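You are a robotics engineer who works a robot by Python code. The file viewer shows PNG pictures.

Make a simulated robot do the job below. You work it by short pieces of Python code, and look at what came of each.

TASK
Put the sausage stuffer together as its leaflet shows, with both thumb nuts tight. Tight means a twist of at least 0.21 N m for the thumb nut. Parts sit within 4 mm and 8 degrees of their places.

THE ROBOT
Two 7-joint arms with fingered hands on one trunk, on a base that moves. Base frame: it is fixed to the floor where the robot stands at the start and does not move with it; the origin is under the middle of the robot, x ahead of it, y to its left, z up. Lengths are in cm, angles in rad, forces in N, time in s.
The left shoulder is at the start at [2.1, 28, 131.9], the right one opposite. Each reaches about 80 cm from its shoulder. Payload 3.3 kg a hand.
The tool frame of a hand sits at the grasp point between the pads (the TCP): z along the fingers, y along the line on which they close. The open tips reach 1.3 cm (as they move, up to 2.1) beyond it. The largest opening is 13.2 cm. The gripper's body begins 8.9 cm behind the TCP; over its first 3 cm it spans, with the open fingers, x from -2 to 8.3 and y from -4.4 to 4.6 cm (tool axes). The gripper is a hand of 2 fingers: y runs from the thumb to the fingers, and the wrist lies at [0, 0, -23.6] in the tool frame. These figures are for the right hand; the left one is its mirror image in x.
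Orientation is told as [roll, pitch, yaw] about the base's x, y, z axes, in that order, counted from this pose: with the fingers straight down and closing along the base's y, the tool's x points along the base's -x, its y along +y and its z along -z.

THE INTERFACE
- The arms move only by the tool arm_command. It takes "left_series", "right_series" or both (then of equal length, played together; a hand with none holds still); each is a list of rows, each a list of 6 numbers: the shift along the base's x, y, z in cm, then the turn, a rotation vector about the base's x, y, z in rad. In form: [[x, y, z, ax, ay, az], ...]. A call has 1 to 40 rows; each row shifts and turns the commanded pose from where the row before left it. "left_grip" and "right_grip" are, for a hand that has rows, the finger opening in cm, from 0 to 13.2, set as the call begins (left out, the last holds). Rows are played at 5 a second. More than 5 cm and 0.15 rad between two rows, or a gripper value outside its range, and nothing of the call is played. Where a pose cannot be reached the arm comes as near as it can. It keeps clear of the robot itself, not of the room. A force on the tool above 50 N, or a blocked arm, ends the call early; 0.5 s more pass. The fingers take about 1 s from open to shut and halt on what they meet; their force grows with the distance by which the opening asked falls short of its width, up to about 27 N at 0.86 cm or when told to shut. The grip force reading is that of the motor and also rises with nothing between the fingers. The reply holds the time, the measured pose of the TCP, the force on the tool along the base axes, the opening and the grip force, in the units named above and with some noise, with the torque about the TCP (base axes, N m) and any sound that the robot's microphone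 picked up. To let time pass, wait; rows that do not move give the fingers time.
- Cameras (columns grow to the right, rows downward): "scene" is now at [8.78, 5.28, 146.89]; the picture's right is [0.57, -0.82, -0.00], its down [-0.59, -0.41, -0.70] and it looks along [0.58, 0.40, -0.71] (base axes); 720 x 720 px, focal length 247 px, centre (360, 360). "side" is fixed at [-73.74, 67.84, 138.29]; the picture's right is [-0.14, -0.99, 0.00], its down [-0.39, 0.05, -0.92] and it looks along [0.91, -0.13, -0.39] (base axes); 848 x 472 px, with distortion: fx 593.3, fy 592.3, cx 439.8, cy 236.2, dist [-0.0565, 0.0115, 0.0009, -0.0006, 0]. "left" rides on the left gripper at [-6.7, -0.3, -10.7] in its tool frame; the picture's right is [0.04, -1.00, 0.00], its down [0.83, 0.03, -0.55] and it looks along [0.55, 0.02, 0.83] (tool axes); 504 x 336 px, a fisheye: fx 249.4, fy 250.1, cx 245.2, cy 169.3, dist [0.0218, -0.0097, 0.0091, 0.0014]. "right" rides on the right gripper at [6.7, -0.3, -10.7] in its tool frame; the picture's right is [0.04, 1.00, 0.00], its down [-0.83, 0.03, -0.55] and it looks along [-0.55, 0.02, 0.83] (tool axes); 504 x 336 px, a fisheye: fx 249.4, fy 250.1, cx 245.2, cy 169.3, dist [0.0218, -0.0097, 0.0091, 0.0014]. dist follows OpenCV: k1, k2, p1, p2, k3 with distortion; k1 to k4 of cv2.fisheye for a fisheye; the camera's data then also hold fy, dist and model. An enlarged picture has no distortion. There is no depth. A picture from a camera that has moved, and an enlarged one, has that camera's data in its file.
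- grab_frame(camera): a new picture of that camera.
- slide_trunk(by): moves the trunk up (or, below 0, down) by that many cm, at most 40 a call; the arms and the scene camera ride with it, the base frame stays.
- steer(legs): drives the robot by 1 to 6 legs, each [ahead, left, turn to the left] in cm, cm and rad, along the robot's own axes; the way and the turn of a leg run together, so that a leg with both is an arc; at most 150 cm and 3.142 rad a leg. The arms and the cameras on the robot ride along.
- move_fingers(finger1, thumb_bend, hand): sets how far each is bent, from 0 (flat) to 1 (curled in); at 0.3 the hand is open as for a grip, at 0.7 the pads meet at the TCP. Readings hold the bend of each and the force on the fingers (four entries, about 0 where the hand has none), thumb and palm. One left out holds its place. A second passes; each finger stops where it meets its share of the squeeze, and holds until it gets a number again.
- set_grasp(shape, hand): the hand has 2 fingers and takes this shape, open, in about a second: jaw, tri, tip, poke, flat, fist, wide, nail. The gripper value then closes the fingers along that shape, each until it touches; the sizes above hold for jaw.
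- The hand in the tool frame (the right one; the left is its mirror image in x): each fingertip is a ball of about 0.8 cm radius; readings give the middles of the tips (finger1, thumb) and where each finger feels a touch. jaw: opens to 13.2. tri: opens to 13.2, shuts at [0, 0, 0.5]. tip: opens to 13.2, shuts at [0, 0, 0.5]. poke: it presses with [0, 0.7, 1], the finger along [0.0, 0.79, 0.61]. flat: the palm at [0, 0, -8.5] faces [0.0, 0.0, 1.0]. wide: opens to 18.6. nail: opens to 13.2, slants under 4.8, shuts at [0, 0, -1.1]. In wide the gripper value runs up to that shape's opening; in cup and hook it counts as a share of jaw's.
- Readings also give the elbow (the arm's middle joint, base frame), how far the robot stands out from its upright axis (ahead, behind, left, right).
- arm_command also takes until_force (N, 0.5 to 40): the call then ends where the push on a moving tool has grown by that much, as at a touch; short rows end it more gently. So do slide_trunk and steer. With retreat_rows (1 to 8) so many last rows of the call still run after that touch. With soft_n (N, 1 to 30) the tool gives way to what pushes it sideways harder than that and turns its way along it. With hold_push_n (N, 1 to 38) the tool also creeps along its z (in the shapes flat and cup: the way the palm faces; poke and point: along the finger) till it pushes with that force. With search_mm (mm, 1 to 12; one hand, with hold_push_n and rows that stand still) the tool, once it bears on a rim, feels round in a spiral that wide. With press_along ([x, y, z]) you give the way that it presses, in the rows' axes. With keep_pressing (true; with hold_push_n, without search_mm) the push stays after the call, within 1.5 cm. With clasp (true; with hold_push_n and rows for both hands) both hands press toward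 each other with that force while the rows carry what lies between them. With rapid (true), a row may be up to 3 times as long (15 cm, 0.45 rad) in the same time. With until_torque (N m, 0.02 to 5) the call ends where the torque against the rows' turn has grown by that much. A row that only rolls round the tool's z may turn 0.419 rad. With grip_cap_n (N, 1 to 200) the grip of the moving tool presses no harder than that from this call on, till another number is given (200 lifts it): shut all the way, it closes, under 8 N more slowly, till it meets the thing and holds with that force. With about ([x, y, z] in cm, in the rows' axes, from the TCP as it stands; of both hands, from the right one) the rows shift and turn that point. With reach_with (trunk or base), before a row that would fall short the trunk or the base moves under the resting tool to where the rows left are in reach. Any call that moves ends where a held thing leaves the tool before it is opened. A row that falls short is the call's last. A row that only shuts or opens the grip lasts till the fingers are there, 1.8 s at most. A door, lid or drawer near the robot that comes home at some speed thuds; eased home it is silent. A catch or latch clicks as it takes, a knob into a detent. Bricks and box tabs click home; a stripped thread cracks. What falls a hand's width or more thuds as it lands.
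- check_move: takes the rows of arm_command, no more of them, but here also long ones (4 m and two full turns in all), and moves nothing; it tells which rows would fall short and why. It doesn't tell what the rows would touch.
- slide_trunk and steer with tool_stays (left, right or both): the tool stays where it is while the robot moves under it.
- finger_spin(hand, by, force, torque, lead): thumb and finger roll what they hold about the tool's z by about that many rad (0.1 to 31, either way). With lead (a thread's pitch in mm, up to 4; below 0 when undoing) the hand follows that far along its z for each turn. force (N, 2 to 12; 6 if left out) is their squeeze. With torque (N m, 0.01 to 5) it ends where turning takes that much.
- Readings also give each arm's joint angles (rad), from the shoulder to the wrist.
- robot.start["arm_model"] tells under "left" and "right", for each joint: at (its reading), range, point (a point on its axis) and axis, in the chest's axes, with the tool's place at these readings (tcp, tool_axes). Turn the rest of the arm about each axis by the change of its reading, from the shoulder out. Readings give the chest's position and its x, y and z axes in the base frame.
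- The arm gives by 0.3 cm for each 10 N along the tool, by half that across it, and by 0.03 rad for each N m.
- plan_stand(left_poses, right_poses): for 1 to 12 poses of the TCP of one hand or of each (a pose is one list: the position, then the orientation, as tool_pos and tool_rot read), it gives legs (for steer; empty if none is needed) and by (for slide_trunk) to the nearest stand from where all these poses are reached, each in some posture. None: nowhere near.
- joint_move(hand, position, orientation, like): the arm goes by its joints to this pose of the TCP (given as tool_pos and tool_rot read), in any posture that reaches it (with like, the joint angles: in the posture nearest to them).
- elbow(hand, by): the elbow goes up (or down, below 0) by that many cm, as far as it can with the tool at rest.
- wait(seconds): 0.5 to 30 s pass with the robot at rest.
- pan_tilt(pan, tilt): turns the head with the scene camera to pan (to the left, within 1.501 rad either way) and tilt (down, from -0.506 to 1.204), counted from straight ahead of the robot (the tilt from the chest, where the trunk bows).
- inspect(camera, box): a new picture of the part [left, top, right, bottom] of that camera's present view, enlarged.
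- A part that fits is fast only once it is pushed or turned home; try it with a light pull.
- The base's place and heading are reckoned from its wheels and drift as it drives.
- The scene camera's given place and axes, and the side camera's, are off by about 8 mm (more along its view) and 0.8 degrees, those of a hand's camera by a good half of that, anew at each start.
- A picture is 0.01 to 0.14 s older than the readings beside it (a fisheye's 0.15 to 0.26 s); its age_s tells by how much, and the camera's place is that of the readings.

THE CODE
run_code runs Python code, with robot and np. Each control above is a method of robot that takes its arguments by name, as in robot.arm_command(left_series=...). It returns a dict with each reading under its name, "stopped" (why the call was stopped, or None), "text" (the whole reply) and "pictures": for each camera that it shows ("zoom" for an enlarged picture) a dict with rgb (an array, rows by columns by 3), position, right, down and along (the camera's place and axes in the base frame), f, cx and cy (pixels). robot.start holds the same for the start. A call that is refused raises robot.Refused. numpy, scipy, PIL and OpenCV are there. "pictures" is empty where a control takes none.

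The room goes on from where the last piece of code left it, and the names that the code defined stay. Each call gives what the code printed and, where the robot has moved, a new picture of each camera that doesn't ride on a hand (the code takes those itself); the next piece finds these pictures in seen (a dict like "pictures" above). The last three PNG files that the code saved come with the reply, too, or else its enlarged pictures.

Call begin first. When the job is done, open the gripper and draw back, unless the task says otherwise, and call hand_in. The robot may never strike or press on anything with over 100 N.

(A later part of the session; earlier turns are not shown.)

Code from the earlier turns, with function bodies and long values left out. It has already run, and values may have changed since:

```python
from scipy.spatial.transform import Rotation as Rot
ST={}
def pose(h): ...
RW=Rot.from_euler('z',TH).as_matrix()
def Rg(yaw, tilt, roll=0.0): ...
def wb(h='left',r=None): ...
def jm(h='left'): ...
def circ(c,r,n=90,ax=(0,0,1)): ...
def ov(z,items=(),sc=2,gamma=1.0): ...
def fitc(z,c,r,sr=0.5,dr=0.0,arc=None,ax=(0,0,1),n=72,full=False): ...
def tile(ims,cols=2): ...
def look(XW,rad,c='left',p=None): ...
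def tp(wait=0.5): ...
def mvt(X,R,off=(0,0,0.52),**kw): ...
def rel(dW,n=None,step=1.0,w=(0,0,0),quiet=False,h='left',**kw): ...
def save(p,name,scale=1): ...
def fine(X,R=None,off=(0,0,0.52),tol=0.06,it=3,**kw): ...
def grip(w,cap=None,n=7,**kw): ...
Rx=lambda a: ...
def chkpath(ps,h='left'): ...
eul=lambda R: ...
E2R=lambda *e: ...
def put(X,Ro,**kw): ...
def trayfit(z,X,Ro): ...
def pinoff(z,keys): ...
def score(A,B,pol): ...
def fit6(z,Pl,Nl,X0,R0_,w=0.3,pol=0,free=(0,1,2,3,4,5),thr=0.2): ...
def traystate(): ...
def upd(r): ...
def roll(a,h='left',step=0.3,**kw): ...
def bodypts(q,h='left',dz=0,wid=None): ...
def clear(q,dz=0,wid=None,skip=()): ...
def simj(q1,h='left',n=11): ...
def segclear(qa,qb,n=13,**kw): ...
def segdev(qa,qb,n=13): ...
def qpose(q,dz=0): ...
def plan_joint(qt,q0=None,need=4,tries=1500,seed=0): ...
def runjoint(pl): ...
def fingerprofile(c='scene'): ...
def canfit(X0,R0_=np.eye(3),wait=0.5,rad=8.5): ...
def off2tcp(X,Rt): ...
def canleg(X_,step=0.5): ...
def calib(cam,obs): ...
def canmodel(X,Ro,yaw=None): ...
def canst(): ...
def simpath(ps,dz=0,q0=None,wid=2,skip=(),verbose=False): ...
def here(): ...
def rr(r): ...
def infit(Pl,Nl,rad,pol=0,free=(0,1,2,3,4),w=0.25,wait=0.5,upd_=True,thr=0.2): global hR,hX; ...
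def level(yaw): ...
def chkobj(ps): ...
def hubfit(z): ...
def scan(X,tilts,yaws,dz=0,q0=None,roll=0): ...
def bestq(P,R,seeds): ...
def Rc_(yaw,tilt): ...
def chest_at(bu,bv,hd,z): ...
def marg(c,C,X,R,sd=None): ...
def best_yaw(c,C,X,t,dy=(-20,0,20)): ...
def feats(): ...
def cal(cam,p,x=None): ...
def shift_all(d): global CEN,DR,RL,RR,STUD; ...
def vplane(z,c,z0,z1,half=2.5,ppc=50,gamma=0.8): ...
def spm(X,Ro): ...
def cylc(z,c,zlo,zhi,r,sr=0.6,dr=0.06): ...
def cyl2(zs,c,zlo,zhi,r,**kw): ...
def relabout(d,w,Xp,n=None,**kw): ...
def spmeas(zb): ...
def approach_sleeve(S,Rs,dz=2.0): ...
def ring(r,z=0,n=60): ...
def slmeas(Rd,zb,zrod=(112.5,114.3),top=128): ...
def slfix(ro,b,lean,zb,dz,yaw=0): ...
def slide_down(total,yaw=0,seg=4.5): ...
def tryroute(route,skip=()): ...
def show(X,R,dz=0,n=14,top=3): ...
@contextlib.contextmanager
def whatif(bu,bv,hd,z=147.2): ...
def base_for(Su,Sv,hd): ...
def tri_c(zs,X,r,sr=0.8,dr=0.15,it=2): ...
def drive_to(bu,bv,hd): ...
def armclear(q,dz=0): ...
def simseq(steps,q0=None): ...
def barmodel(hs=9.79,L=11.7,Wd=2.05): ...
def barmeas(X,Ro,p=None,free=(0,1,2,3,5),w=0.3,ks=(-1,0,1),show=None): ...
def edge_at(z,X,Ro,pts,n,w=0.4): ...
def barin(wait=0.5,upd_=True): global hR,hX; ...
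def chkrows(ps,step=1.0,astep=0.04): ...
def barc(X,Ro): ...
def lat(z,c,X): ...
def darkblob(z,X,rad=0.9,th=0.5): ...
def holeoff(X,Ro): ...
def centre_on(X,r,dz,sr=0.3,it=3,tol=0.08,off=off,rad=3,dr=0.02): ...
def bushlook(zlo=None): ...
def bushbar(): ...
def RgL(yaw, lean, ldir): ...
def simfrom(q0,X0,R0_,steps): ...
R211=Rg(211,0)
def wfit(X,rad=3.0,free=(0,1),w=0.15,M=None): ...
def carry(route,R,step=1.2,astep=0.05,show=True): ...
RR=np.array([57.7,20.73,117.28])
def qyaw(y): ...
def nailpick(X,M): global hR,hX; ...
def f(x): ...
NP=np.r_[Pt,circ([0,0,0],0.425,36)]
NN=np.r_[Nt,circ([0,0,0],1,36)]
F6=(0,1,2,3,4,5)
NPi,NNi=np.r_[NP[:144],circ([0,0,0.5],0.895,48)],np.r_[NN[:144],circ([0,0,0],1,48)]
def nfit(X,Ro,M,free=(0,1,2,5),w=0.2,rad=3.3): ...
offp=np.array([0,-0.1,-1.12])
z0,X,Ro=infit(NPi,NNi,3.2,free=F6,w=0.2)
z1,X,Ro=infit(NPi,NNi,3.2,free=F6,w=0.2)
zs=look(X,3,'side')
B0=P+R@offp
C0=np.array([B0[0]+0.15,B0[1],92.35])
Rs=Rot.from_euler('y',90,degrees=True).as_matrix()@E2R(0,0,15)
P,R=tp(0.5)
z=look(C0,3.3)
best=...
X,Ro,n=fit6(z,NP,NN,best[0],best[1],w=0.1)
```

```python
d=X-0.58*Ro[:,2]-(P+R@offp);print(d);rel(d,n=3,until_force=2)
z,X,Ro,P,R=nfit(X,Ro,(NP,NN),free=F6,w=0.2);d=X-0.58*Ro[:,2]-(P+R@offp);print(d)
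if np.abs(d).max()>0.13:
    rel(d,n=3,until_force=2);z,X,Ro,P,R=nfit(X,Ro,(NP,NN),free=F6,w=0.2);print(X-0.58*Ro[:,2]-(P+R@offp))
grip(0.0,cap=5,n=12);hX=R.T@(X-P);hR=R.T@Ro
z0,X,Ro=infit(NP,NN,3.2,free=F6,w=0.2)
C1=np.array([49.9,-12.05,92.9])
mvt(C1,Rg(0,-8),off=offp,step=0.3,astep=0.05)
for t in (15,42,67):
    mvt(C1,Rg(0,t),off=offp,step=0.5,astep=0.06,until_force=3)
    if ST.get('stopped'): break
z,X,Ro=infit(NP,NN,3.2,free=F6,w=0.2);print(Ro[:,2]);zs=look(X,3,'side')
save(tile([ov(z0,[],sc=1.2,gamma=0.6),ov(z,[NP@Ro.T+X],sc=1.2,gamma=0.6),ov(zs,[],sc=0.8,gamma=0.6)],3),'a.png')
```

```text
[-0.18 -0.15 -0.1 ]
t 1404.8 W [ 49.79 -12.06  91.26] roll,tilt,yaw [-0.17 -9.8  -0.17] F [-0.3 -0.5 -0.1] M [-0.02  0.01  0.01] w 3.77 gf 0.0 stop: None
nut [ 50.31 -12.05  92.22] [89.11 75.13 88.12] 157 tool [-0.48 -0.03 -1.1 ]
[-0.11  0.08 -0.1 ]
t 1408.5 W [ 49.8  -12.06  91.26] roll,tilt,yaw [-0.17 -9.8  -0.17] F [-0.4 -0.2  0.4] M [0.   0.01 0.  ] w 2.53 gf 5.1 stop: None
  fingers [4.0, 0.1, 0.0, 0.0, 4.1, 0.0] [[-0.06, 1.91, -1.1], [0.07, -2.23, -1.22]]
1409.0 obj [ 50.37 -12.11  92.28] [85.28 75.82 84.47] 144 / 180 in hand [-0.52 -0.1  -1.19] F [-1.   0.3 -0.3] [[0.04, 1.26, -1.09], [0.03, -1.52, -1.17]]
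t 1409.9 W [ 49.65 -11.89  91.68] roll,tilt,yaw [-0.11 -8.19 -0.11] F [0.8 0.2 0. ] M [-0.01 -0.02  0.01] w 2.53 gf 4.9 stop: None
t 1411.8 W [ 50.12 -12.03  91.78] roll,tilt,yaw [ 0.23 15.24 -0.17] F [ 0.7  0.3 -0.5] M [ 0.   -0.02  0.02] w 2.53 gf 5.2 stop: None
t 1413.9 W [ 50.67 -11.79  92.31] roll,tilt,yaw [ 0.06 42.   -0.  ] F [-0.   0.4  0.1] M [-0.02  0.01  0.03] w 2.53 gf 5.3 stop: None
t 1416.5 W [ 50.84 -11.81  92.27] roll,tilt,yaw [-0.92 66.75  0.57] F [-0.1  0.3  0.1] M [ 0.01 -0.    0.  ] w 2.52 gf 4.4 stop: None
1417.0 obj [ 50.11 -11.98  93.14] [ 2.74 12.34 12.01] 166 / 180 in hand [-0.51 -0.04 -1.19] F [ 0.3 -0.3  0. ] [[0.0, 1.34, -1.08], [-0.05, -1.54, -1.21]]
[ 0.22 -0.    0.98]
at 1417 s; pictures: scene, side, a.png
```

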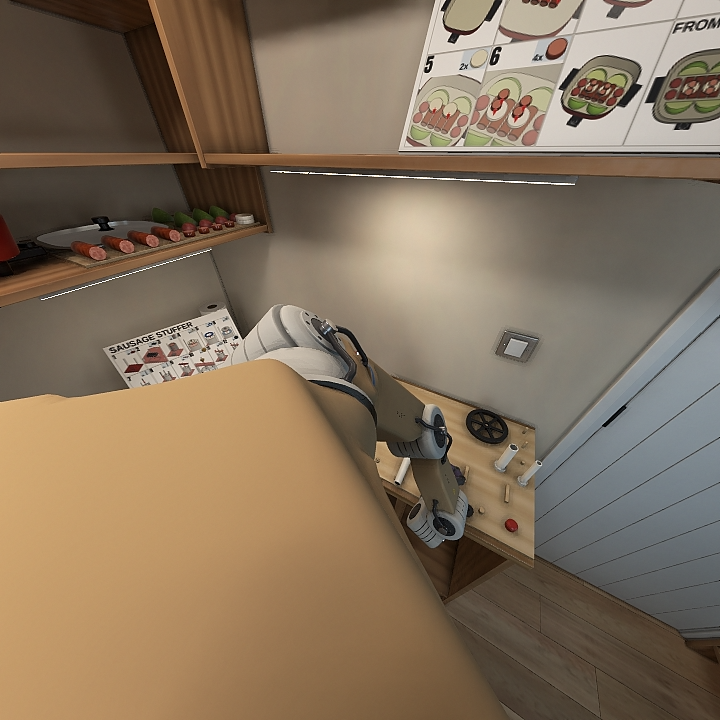

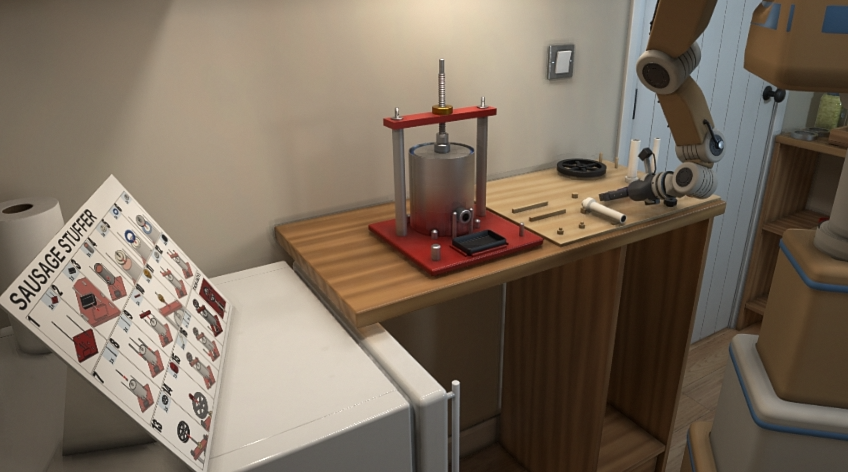

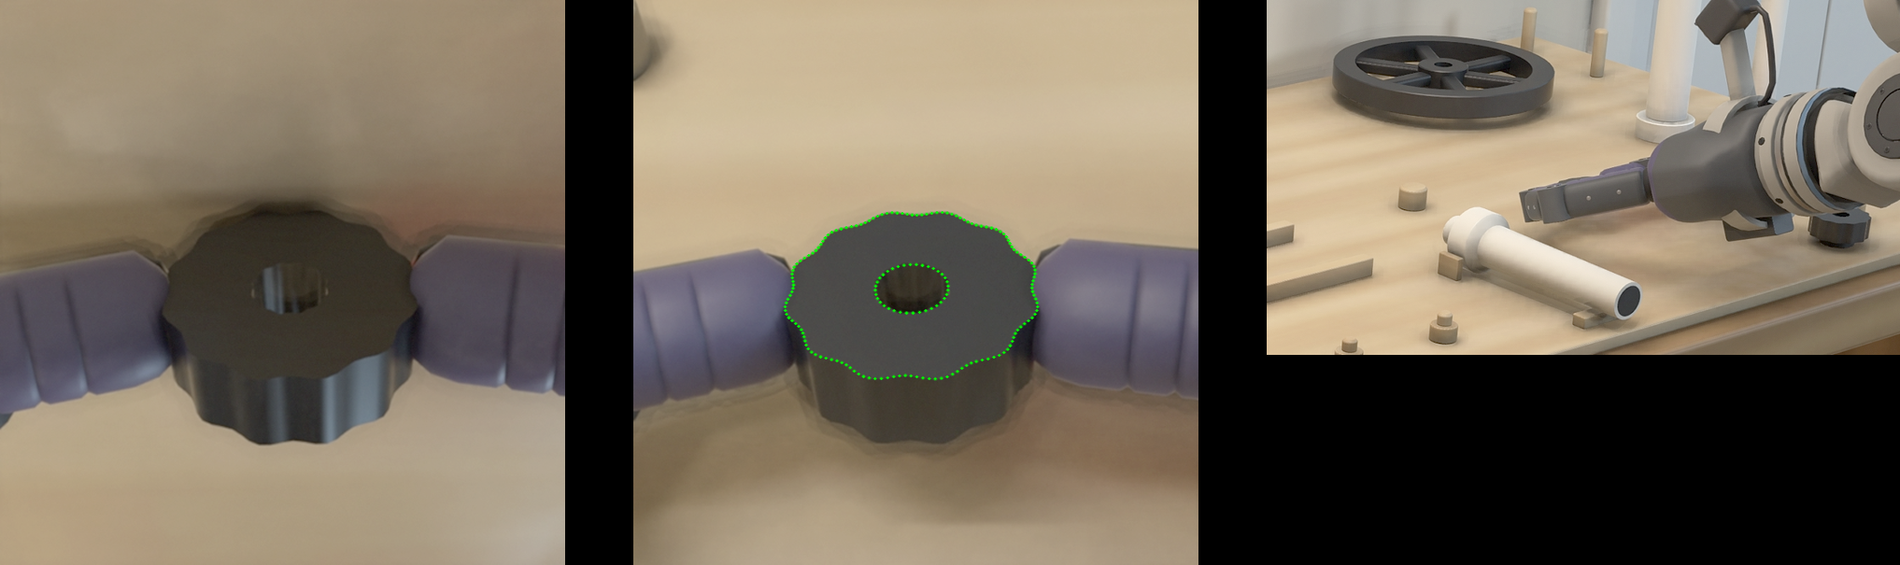

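```python
r=rel([0,0,-1.1],step=0.08,until_force=1.4)
grip(4.2,n=7)
P,R=tp(0.5);B0=P+R@offp
mvt(B0+[0,0,1.0],Rg(0,60),off=offp,step=0.4,astep=0.06,until_force=2.5)
mvt(np.array([B0[0],B0[1],94.5]),Rg(0,30),off=offp,step=0.6,astep=0.08)
mvt(np.array([B0[0],B0[1],94.5]),Rg(0,0),off=offp,step=0.6,astep=0.08)
mvt(np.array([B0[0],B0[1],94.5]),Rg(105,0),off=offp,step=0.6,astep=0.14)
mvt(np.array([B0[0],B0[1],94.5]),R211,off=offp,step=0.6,astep=0.14);jm()
def nutfind(Xg,sr=0.8):
    P,R=tp(0.5);z=look(Xg,3.5);c=fitc(z,np.array(Xg,float),0.425,sr=sr,dr=0.03);best=None
    for ph in range(0,30,5):
        X,Ro,n=fit6(z,NP,NN,c[0],E2R(0,0,ph),w=0.15,free=(0,1,2,5))
        if best is None or n>best[2]: best=(X,Ro,n)
    X,Ro,n=fit6(z,NP,NN,best[0],best[1],w=0.08);print(X,eul(Ro),n);return z,X,Ro,P,R
z,NX,NR,P,R=nutfind([B0[0],B0[1],92.3]);zs=look(NX,3,'side')
save(tile([ov(z,[NP@NR.T+NX],sc=1.5,gamma=0.6),ov(zs,[],sc=1.1,gamma=0.6)]),'a.png')
```

```text
t 1419.8 W [ 50.94 -12.09  91.61] roll,tilt,yaw [-0.92 66.75  0.57] F [0.3 0.9 2.2] M [ 0.02 -0.02  0.01] w 2.43 gf 5.1 stop: stopped in row 11 (left hand): the force on the tool changed by as much as was asked; the commanded pose now lies on the row's line, as far along as the tool got
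t 1422.0 W [ 50.97 -12.08  91.58] roll,tilt,yaw [-0.92 66.75  0.57] F [0.2 0.7 0.3] M [0.   0.   0.01] w 3.92 gf 0.0 stop: None
  fingers [0.1, 0.0, 0.1, 0.1, 0.0, 0.0] [[0.05, 2.85, -1.13], [-0.01, -3.04, -1.06]]
t 1423.5 W [ 50.87 -11.88  92.31] roll,tilt,yaw [ 0.11 59.99  0.06] F [ 0.4 -0.6  1.1] M [-0.02  0.01  0.  ] w 3.93 gf 0.1 stop: None
t 1425.4 W [ 50.39 -11.98  93.51] roll,tilt,yaw [ 0.06 30.02 -0.11] F [ 0.1  0.1 -1. ] M [0.01 0.04 0.01] w 3.93 gf 0.1 stop: None
t 1427.7 W [ 49.95 -11.99  93.39] roll,tilt,yaw [ 0.34 -0.11  0.34] F [ 0.5 -0.9 -1.1] M [-0.03 -0.01 -0.01] w 3.93 gf 0.0 stop: None
t 1431.0 W [ 49.66 -11.99  93.29] roll,tilt,yaw [ -0.23  -0.   104.97] F [-0.  -0.1  0.3] M [-0.   -0.03 -0.04] w 3.93 gf 0.1 stop: None
t 1434.2 W [ 49.75 -12.13  93.47] roll,tilt,yaw [  -0.11    0.4  -149.2 ] F [-0.1 -0.3 -0.1] M [-0.01  0.01 -0.04] w 3.93 gf 0.0 stop: None
q [ 0.78  0.68 -1.09  1.09 -1.21 -0.47  1.52] margin [1.93 1.08 1.48 1.05 0.26 1.54 1.48] elbow [ 42.79   5.28 131.07] chest z 147.33
[ 49.86 -12.09  92.42] [-0.03 -0.17 12.89] 171
at 1435 s; pictures: scene, side, a.png
```

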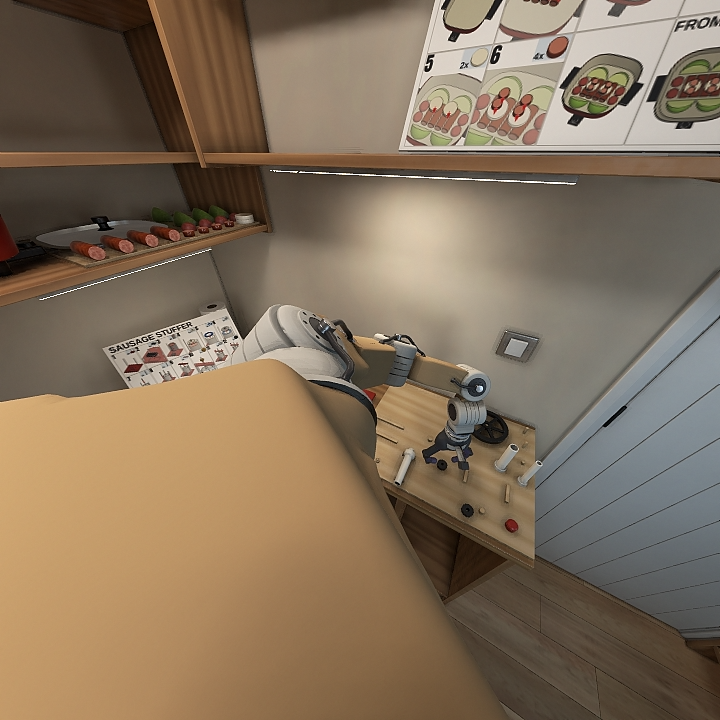

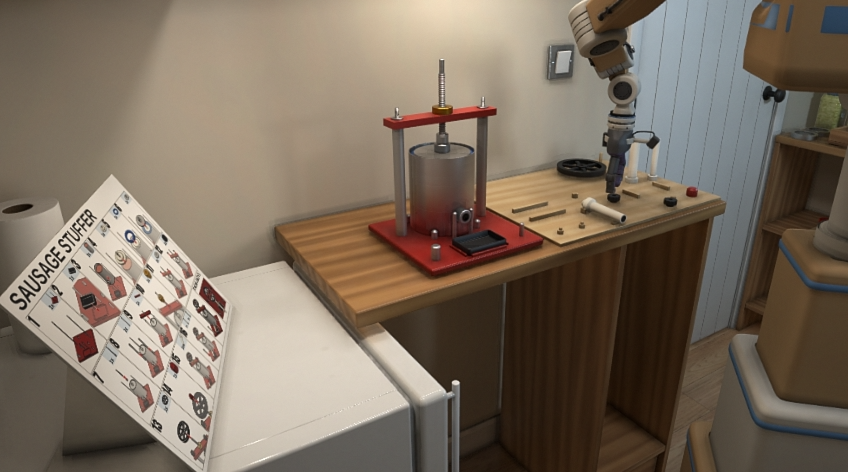

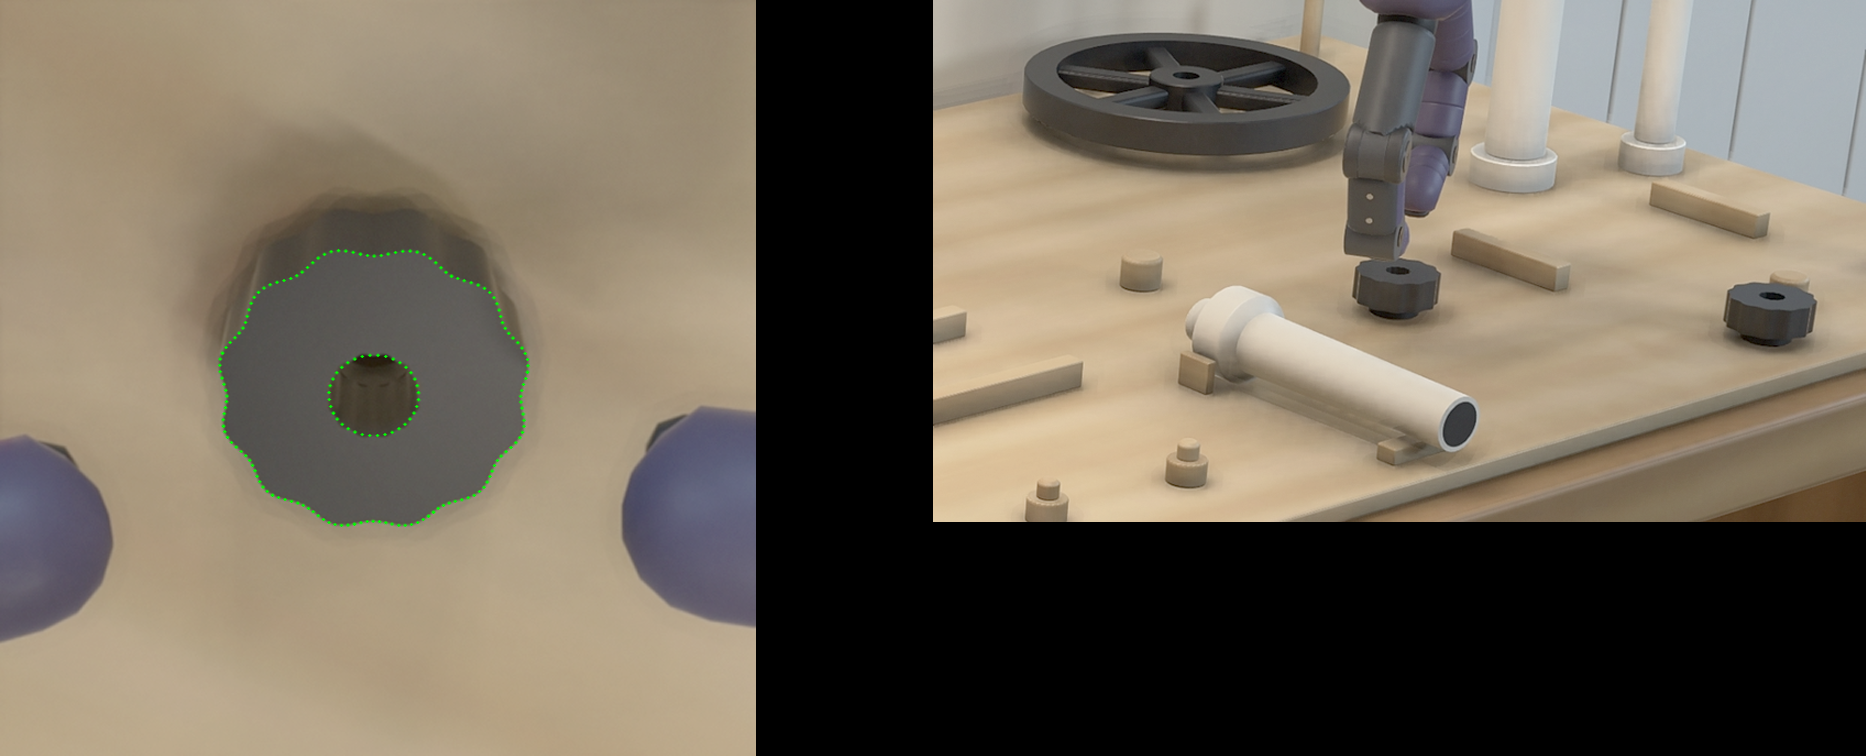

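```python
def nutpick(NX,NR,Rh,cap=5,dep=0.5):
    global hX,hR
    offq=np.array([0,-0.08,-1.12])
    mvt(NX-[0,0,dep]+[0,0,0.8],Rh,off=offq,step=0.5,astep=0.08,until_force=2.5)
    for i in range(4):
        z,NX,NR,P,R=nfit(NX,NR,(NP,NN));d=NX-[0,0,dep]-(P+R@offq);t=R.T@d;print('   ',t)
        if (abs(t[0])<0.06 and abs(t[1])<0.15 and abs(t[2])<0.1) or i==3: break
        r=rel(d,step=0.2,until_force=2)
        if r['stopped']: break
    grip(0.0,cap=cap,n=12);hX=R.T@(NX-P);hR=R.T@NR
    z,X,Ro=infit(NP,NN,3.2,free=F6,w=0.15)
    rel([0,0,0.6],n=3);return infit(NP,NN,3.2,free=F6,w=0.15)
R208=Rg(208,0)
z,X,Ro=nutpick(NX,NR,R208)
for d in ([2.5,0,0.3],[-2.5,2.5,0],[0,-2.5,0]):
    rel(d,step=1.3);z,X,Ro=infit(NP,NN,3.2,free=F6,w=0.15)
save(ov(z,[NP@Ro.T+X],sc=1.5,gamma=0.6),'a.png')
```

```text
t 1435.9 W [ 49.76 -12.2   91.71] roll,tilt,yaw [  -0.06    0.06 -152.18] F [-0.1 -0.4 -0.3] M [ 0.01 -0.01 -0.01] w 3.93 gf 0.1 stop: None
nut [ 49.92 -12.1   92.34] [-0.03 -0.17 12.91] 164 tool [-0.01  0.02 -0.6 ]
    [-0.01  0.1   1.02]
t 1438.1 W [ 49.71 -12.17  90.75] roll,tilt,yaw [  -0.17   -0.06 -152.23] F [-0.3  0.9 -0.1] M [ 0.04 -0.03  0.  ] w 3.93 gf 0.1 stop: None
nut [ 49.74 -12.12  92.42] [-0.03 -0.17 12.85] 166 tool [ 0.05 -0.03 -1.65]
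    [ 0.05  0.05 -0.03]
t 1441.9 W [ 49.73 -12.17  90.75] roll,tilt,yaw [  -0.11   -0.17 -152.18] F [0.4 0.  0.4] M [-0.02 -0.02 -0.01] w 2.53 gf 4.9 stop: None
  fingers [3.7, 0.1, 0.1, 0.1, 3.7, 0.1] [[0.03, 1.98, -1.11], [-0.04, -2.24, -1.23]]
1442.5 obj [ 49.7  -12.12  92.5 ] [-0.5   0.17 12.85] 171 / 180 in hand [ 0.01 -0.06 -1.74] F [-0.3 -0.7 -0.7] [[0.01, 1.39, -1.1], [-0.01, -1.55, -1.2]]
t 1443.3 W [ 49.78 -12.1   91.25] roll,tilt,yaw [  -0.11   -0.29 -152.23] F [ 0.8 -0.4  0. ] M [-0.02  0.01  0.04] w 2.53 gf 5.0 stop: None
1443.8 obj [ 49.63 -12.05  92.95] [-0.45  0.36 12.85] 170 / 180 in hand [ 0.   -0.05 -1.75] F [-0.1 -0.2  0.2] [[0.05, 1.44, -1.13], [0.0, -1.5, -1.2]]
t 1444.7 W [ 52.2  -12.23  91.44] roll,tilt,yaw [  -0.06   -0.17 -152.06] F [-0.  -0.1 -0.2] M [ 0.   -0.04 -0.03] w 2.53 gf 5.8 stop: None
1445.2 obj [ 52.24 -12.12  93.22] [-0.47  0.38 12.82] 168 / 180 in hand [ 0.01 -0.05 -1.74] F [-0.2  1.  -0.1] [[-0.06, 1.39, -1.15], [0.06, -1.4, -1.26]]
t 1446.2 W [49.71 -9.65 91.64] roll,tilt,yaw [  -0.06   -0.29 -152.06] F [-0.1  0.5  0.6] M [-0.04 -0.05 -0.01] w 2.53 gf 5.5 stop: None
1446.7 obj [49.85 -9.54 93.26] [-0.46  0.27 12.7 ] 171 / 180 in hand [ 0.01 -0.05 -1.73] F [ 0.3 -0.3  0.2] [[-0.01, 1.41, -1.12], [-0.03, -1.44, -1.16]]
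t 1447.4 W [ 49.75 -12.1   91.5 ] roll,tilt,yaw [  -0.17   -0.17 -152.06] F [ 0.1  0.4 -0.5] M [-0.03  0.    0.  ] w 2.53 gf 4.9 stop: None
1447.9 obj [ 49.72 -11.94  93.21] [-0.47  0.33 12.82] 171 / 180 in hand [ 0.01 -0.05 -1.74] F [0.8 0.1 0.1] [[0.02, 1.42, -1.07], [0.01, -1.46, -1.16]]
at 1448 s; pictures: scene, side, a.png
```

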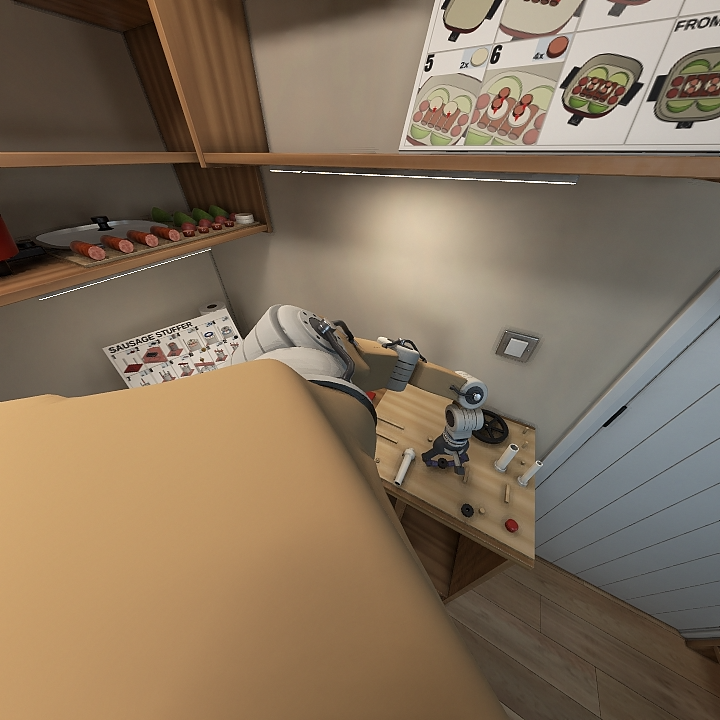

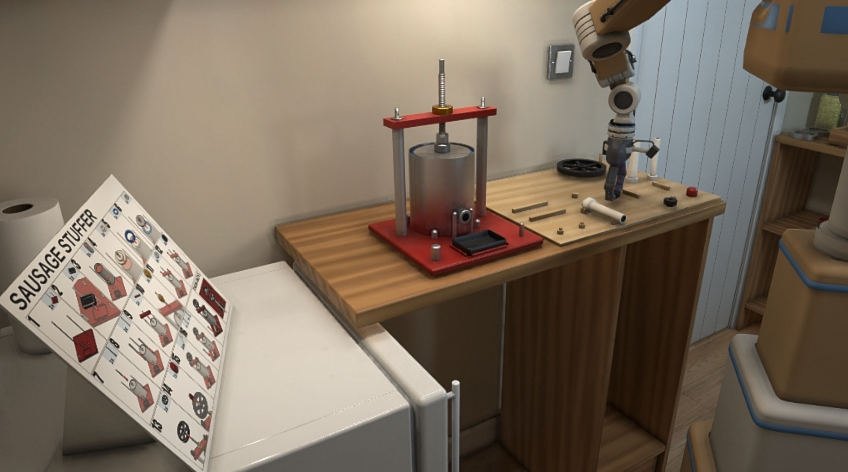

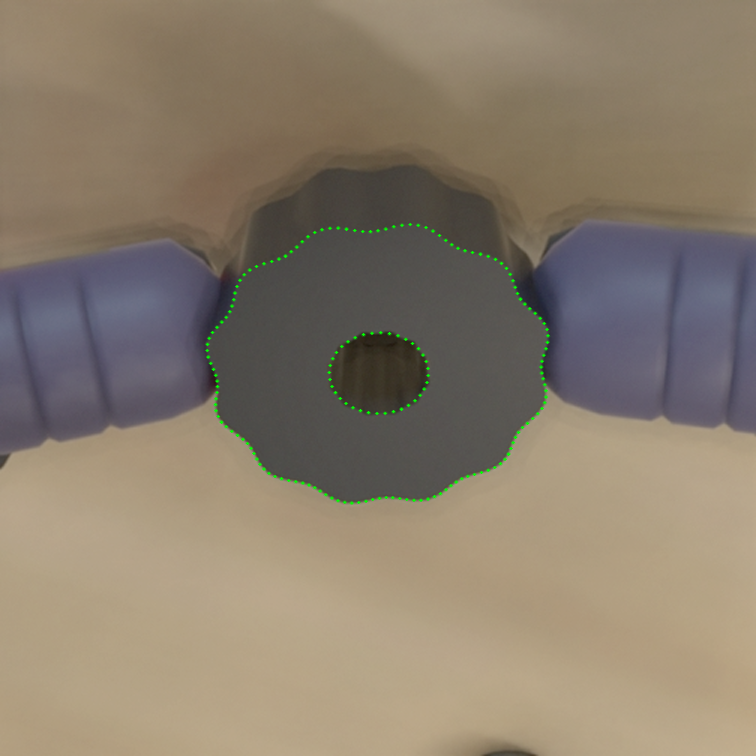

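```python
r=upd(robot.elbow(hand='left',by=3.5));wb('left',r);jm()
route=[(50,-11,95),(45.5,4,96.5),(43.5,15,102)]
if chkrows([(X,R208) for X in route],step=1.0):
    carry(route,R208,step=1.0);z,X,Ro=infit(NP,NN,3.2,free=F6,w=0.15)
    route=[(44.5,20,110),(50,20.6,118.2),(58.6,21.3,118.2)]
    chkrows([(X,R208) for X in route],step=1.0)
```

```text
t 1448.9 W [ 49.74 -12.15  91.47] roll,tilt,yaw [  -0.06   -0.29 -152.06] F [ 0.2 -0.4 -0.8] M [-0.04 -0.01  0.  ] w 2.53 gf 5.1 stop: None
q [ 1.    0.67 -1.66  1.1  -0.96 -0.2   1.68] margin [1.97 1.07 0.9  1.06 0.5  1.81 1.32] elbow [ 44.17   3.3  134.23] chest z 147.24
33 rows: every row is in reach
t 1450.1 W [ 50.05 -11.09  95.16] roll,tilt,yaw [   0.      0.29 -152.18] F [-0.  -0.1 -0.8] M [-0.04  0.02  0.04] w 2.53 gf 5.1 stop: None
q [ 1.07  0.78 -1.66  1.28 -1.04 -0.21  1.75] margin [1.9  1.18 0.91 1.24 0.43 1.8  1.25] elbow [ 45.39   5.92 135.91] chest z 147.32
t 1454.3 W [45.63  4.03 96.42] roll,tilt,yaw [  -0.11    0.34 -152.12] F [0.2 1.  0.3] M [-0.03 -0.01  0.01] w 2.53 gf 5.1 stop: None
q [ 0.88  1.26 -1.66  1.79 -0.86 -0.34  1.7 ] margin [2.03 1.3  0.91 0.72 0.6  1.67 1.3 ] elbow [ 43.7   19.6  139.93] chest z 147.3
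t 1457.4 W [ 43.32  14.93 102.16] roll,tilt,yaw [   0.06   -0.11 -151.72] F [ 0.7 -0.1 -0.4] M [0.01 0.01 0.01] w 2.53 gf 4.8 stop: None
q [ 0.8   1.69 -1.68  2.05 -0.73 -0.29  1.53] margin [1.95 0.88 0.89 0.47 0.74 1.72 1.47] elbow [ 39.17  27.9  147.58] chest z 147.44
1457.9 obj [ 43.32  15.09 103.86] [-0.44  0.38 13.13] 175 / 180 in hand [ 0.   -0.04 -1.74] F [0.7 0.4 0.3] [[-0.06, 1.42, -1.08], [-0.05, -1.52, -1.26]]
29 rows: every row is in reach
at 1458 s; pictures: scene, side, 3021_zoom.png
```

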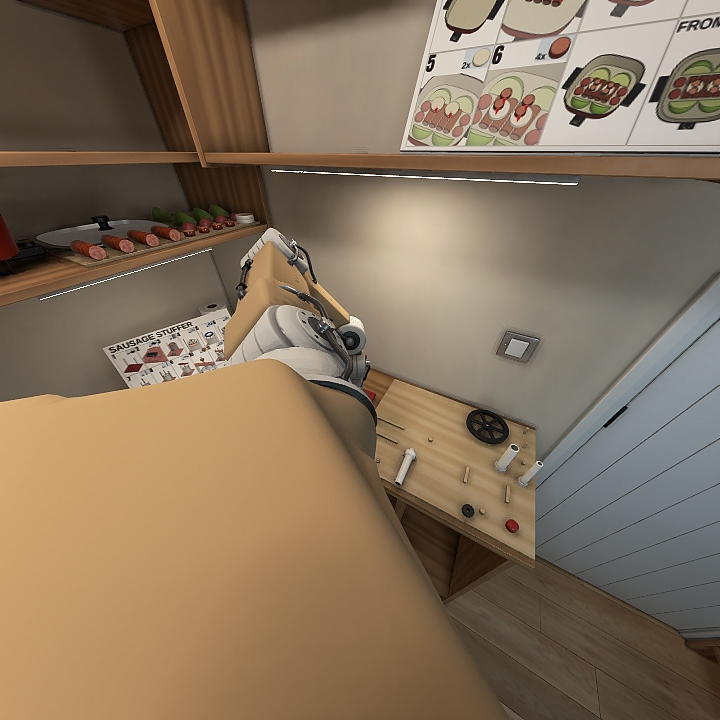

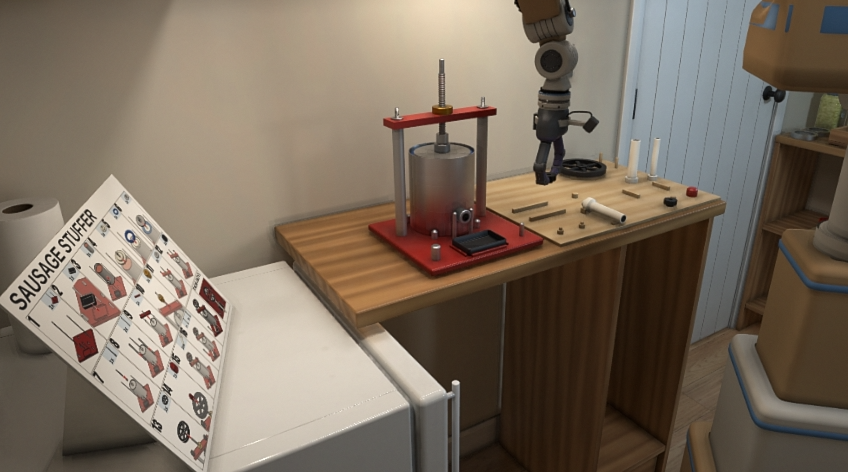

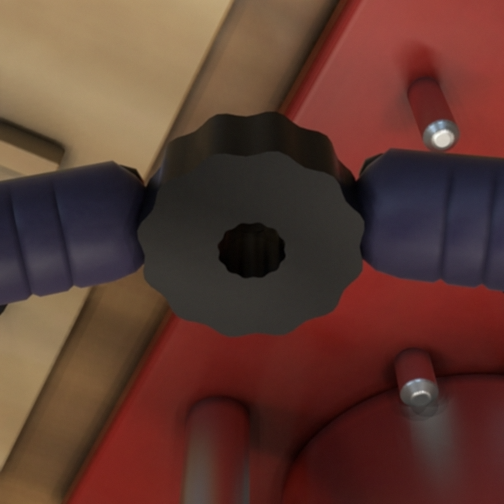

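```python
route=[(44.5,20,110),(50,20.6,118.0),(59.1,21.45,118.0)]
carry(route,R208,step=1.0)
z,X,Ro=infit(NP,NN,3.8,free=F6,w=0.15)
cr=fitc(z,RR,0.29,sr=0.3,dr=0.02);print('rod',cr);zs=look(X,2,'side')
save(tile([ov(z,[NP@Ro.T+X,circ(cr[0],0.29,24)],sc=1.5,gamma=0.7),ov(zs,[circ(X,1.48,48),circ(cr[0],0.29,24)],sc=1.2,gamma=0.7)]),'a.png')
```

```text
t 1460.2 W [ 44.54  20.09 109.9 ] roll,tilt,yaw [   0.     -0.   -152.29] F [-0.9 -0.  -0.3] M [-0.01  0.    0.05] w 2.53 gf 4.8 stop: None
q [ 0.94  1.98 -1.59  2.11 -0.93 -0.09  1.4 ] margin [2.03 0.59 0.98 0.4  0.54 1.92 1.6 ] elbow [ 33.64  32.08 152.98] chest z 147.49
t 1462.8 W [ 50.14  20.55 117.94] roll,tilt,yaw [   0.11   -0.   -152.18] F [-0.7 -0.8  0.2] M [ 0.01 -0.03 -0.02] w 2.53 gf 5.2 stop: None
q [ 0.92  1.99 -1.19  1.95 -1.26  0.15  1.33] margin [2.05 0.57 1.38 0.56 0.2  1.86 1.67] elbow [ 33.72  31.64 154.32] chest z 147.48
t 1465.7 W [ 58.85  21.54 118.14] roll,tilt,yaw [  -0.06   -0.29 -151.49] F [-0.4  0.4 -0.6] M [-0.01  0.01 -0.01] w 2.53 gf 5.0 stop: None
q [ 0.35  1.83 -0.68  1.46 -1.27  0.27  1.1 ] margin [1.5  0.74 1.89 1.06 0.19 1.74 1.9 ] elbow [ 39.01  27.06 153.53] chest z 147.31
1466.2 obj [ 58.94  21.47 119.9 ] [-0.2   0.24 13.44] 169 / 180 in hand [ 0.01 -0.04 -1.73] F [-0.2  0.2  0.7] [[-0.01, 1.32, -1.09], [-0.02, -1.5, -1.27]]
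rod (array([ 57.8 ,  20.69, 117.28]), 0.287, 72)
at 1466 s; pictures: scene, side, a.png
```

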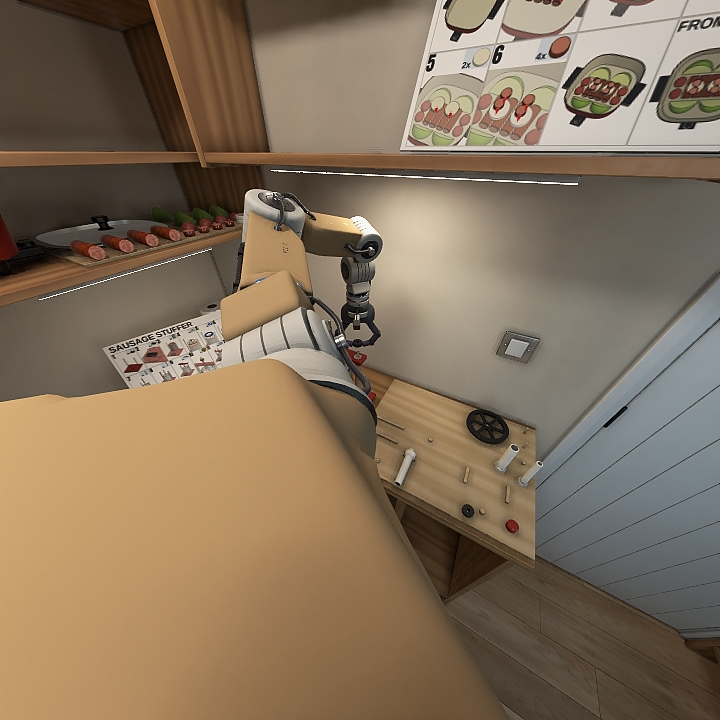

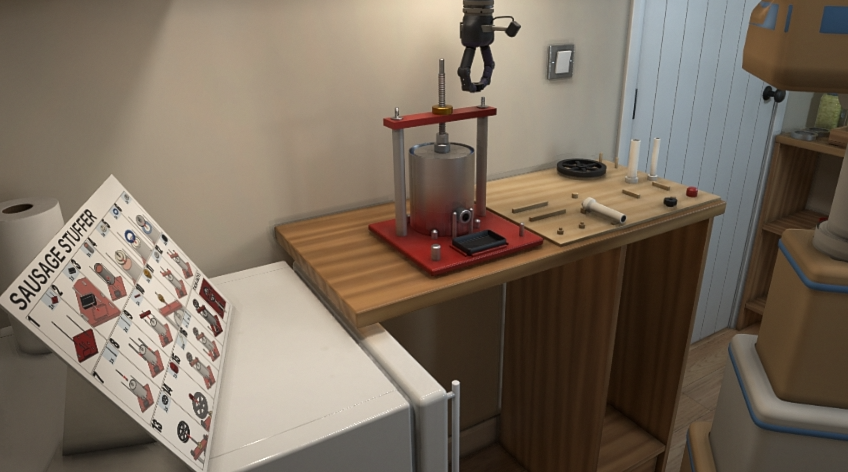

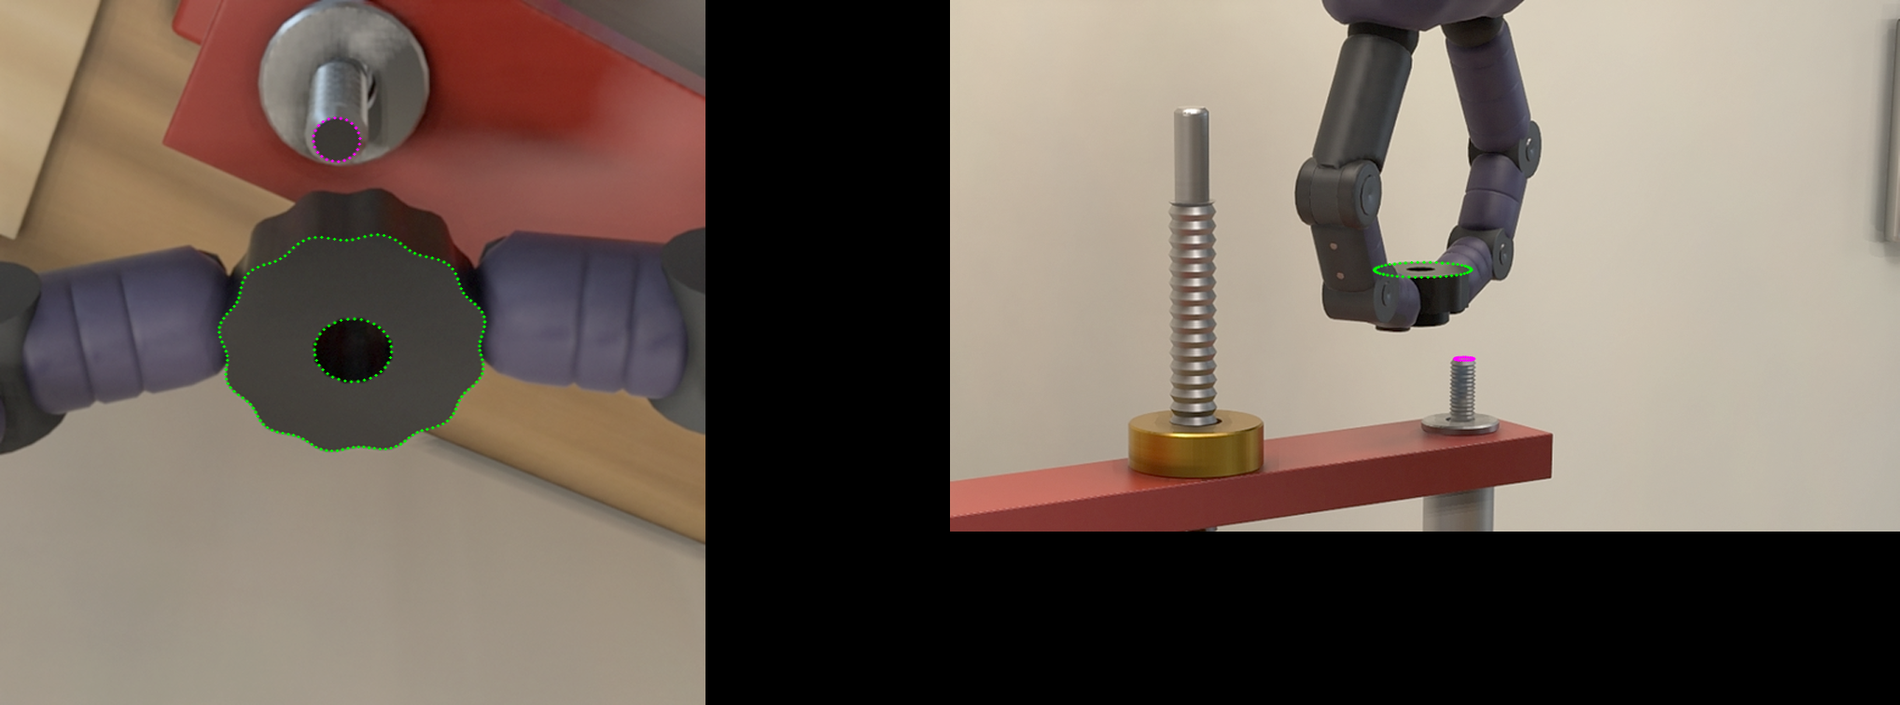

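```python
RRm=cr[0].copy()
cw=fitc(z,np.r_[RRm[:2],115.45],1.125,sr=0.2,dr=0.0,arc=(110,310));print('washer',cw);wo=RRm-cw[0];print(wo)
def bot(X,Ro): return X-1.6*Ro[:,2]
rel(RRm+[0,0,0.3]-bot(X,Ro),step=0.35,until_force=1.8)
def nutalign():
    z,X,Ro=infit(NP,NN,3.8,free=F6,w=0.15)
    yaw=np.degrees(np.arctan2(*(-(RW.T@pose('left')[1])[[1,0],0])))
    cw=fitc(z,RRm-wo,1.125,sr=0.3,dr=0.0,arc=(yaw-75,yaw+75));d=cw[0]+wo-bot(X,Ro);print('washer',cw,'rod minus nut bottom',d)
    zs=look(X,2,'side');save(tile([ov(z,[NP@Ro.T+X,circ(cw[0],1.125,48)],sc=1.5,gamma=0.7),vplane(zs,RRm,114.5,120.5,half=3,ppc=120,gamma=0.6)]),'a.png');return d,X,Ro
d,X,Ro=nutalign()
```

```text
washer (array([ 57.69,  20.71, 115.45]), 1.125, 30)
[ 0.11 -0.02  1.83]
t 1467.6 W [ 57.84  20.68 117.32] roll,tilt,yaw [  -0.06   -0.29 -151.49] F [-0.8  0.5 -0.6] M [-0.04 -0.02  0.02] w 2.53 gf 5.4 stop: None
1468.1 obj [ 57.93  20.68 119.09] [-0.31  0.2  13.19] 172 / 180 in hand [ 0.01 -0.04 -1.73] F [0.9 0.4 0.7] [[-0.02, 1.53, -1.13], [0.0, -1.5, -1.22]]
washer (array([ 57.72,  20.64, 115.45]), 1.125, 52) rod minus nut bottom [-0.09 -0.04 -0.21]
at 1468 s; pictures: scene, side, a.png
```

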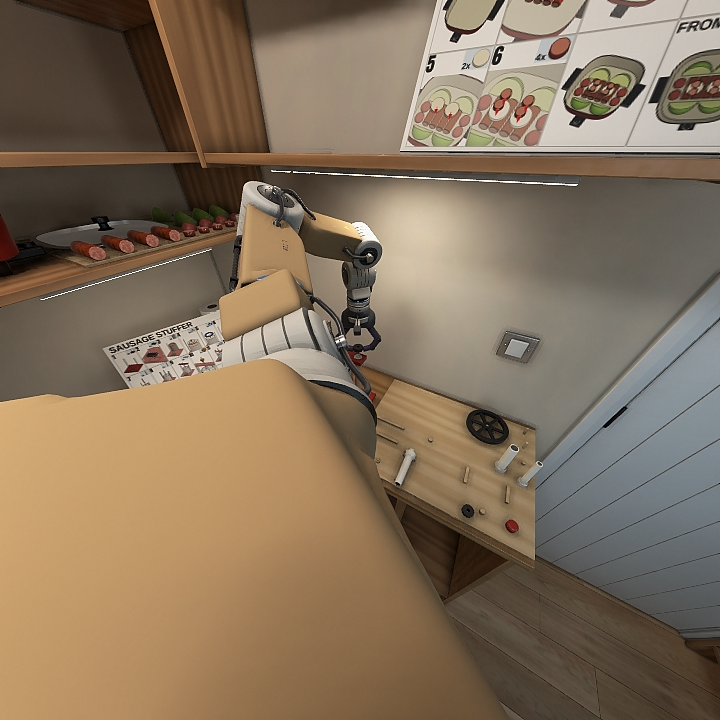

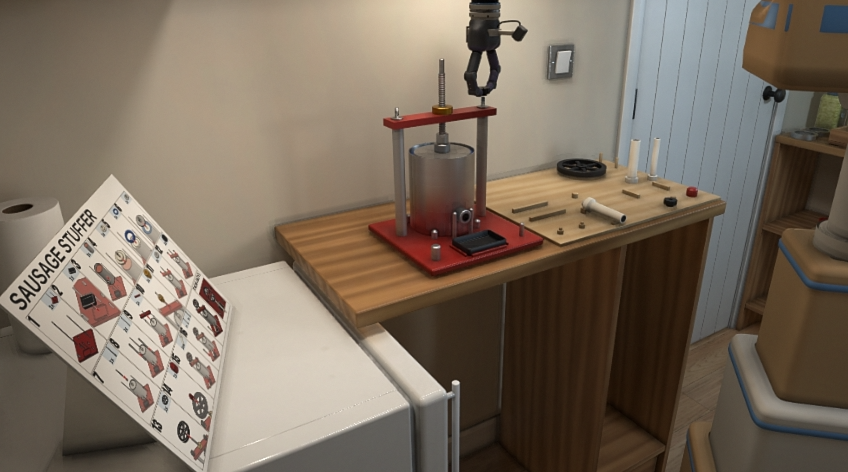

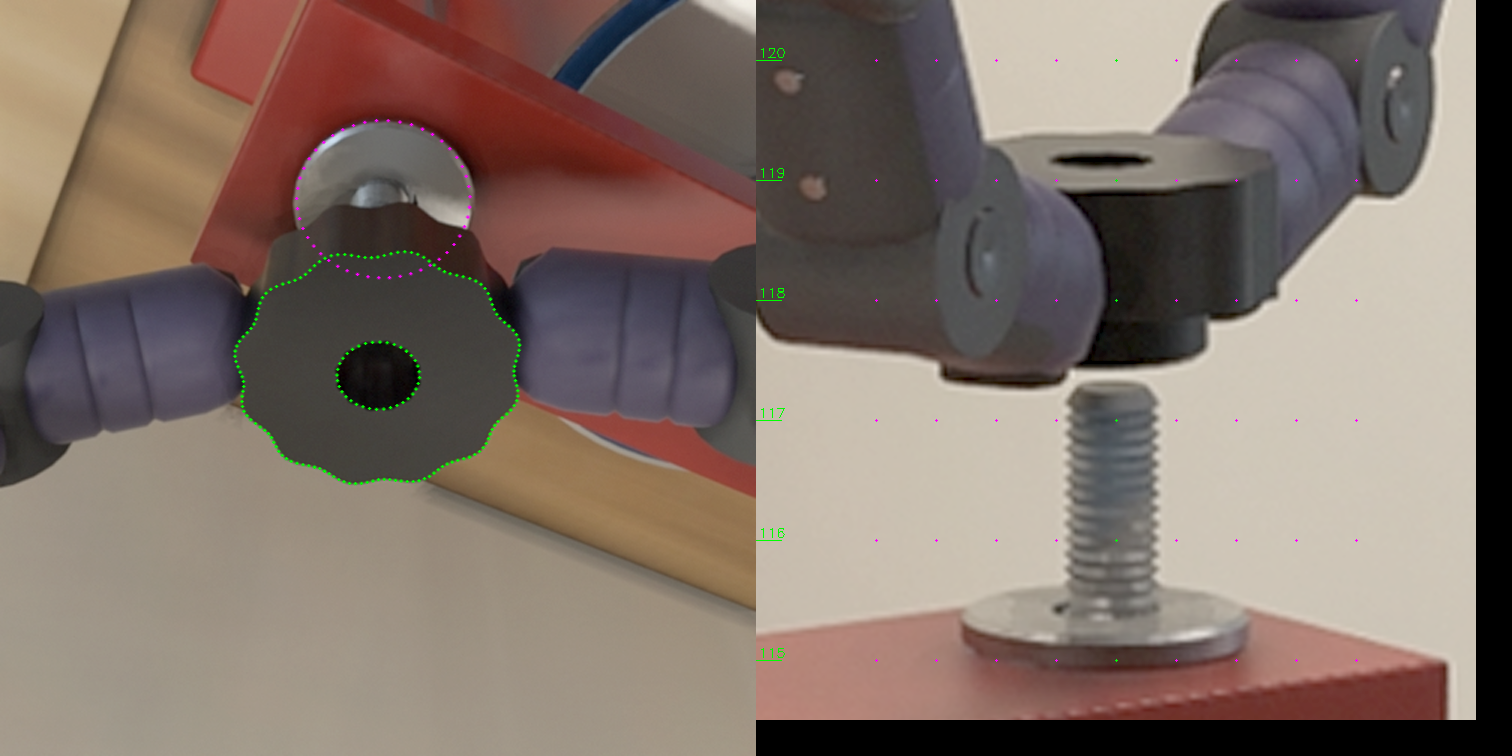

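```python
rel([-0.08,-0.07,-0.05],n=2,until_force=1.8)
d,X,Ro=nutalign()
r=rel([np.clip(d[0],-.06,.06),np.clip(d[1],-.06,.06),-1.0],step=0.07,until_force=2.0);print([l for l in r['text'].split('\n') if 'sound' in l or 'heard' in l])
d,X,Ro=nutalign()
```

```text
t 1468.8 W [ 57.64  20.58 117.29] roll,tilt,yaw [  -0.06   -0.29 -151.49] F [0.  0.1 1.3] M [ 0.03 -0.01 -0.04] w 2.53 gf 5.3 stop: None
1469.3 obj [ 57.74  20.72 119.08] [-0.21  0.14 13.31] 168 / 180 in hand [ 0.01 -0.04 -1.73] F [ 0.5 -0.2 -0.5] [[0.01, 1.35, -1.05], [-0.01, -1.53, -1.17]]
washer (array([ 57.68,  20.76, 115.45]), 1.125, 51) rod minus nut bottom [ 0.04  0.03 -0.2 ]
t 1472.7 W [ 57.7   20.65 116.2 ] roll,tilt,yaw [  -0.06   -0.29 -151.49] F [ 1.   0.5 -0.3] M [-0.01 -0.01  0.03] w 2.56 gf 4.7 stop: None
[]
1473.2 obj [ 57.73  20.66 117.93] [-0.06 -0.49 13.4 ] 171 / 180 in hand [ 0.01 -0.05 -1.74] F [-0.3  0.6 -0.2] [[0.02, 1.44, -1.09], [0.02, -1.52, -1.12]]
washer (array([ 57.6 ,  20.73, 115.45]), 1.125, 50) rod minus nut bottom [-0.03  0.06  0.95]
at 1473 s; pictures: scene, side, a.png
```

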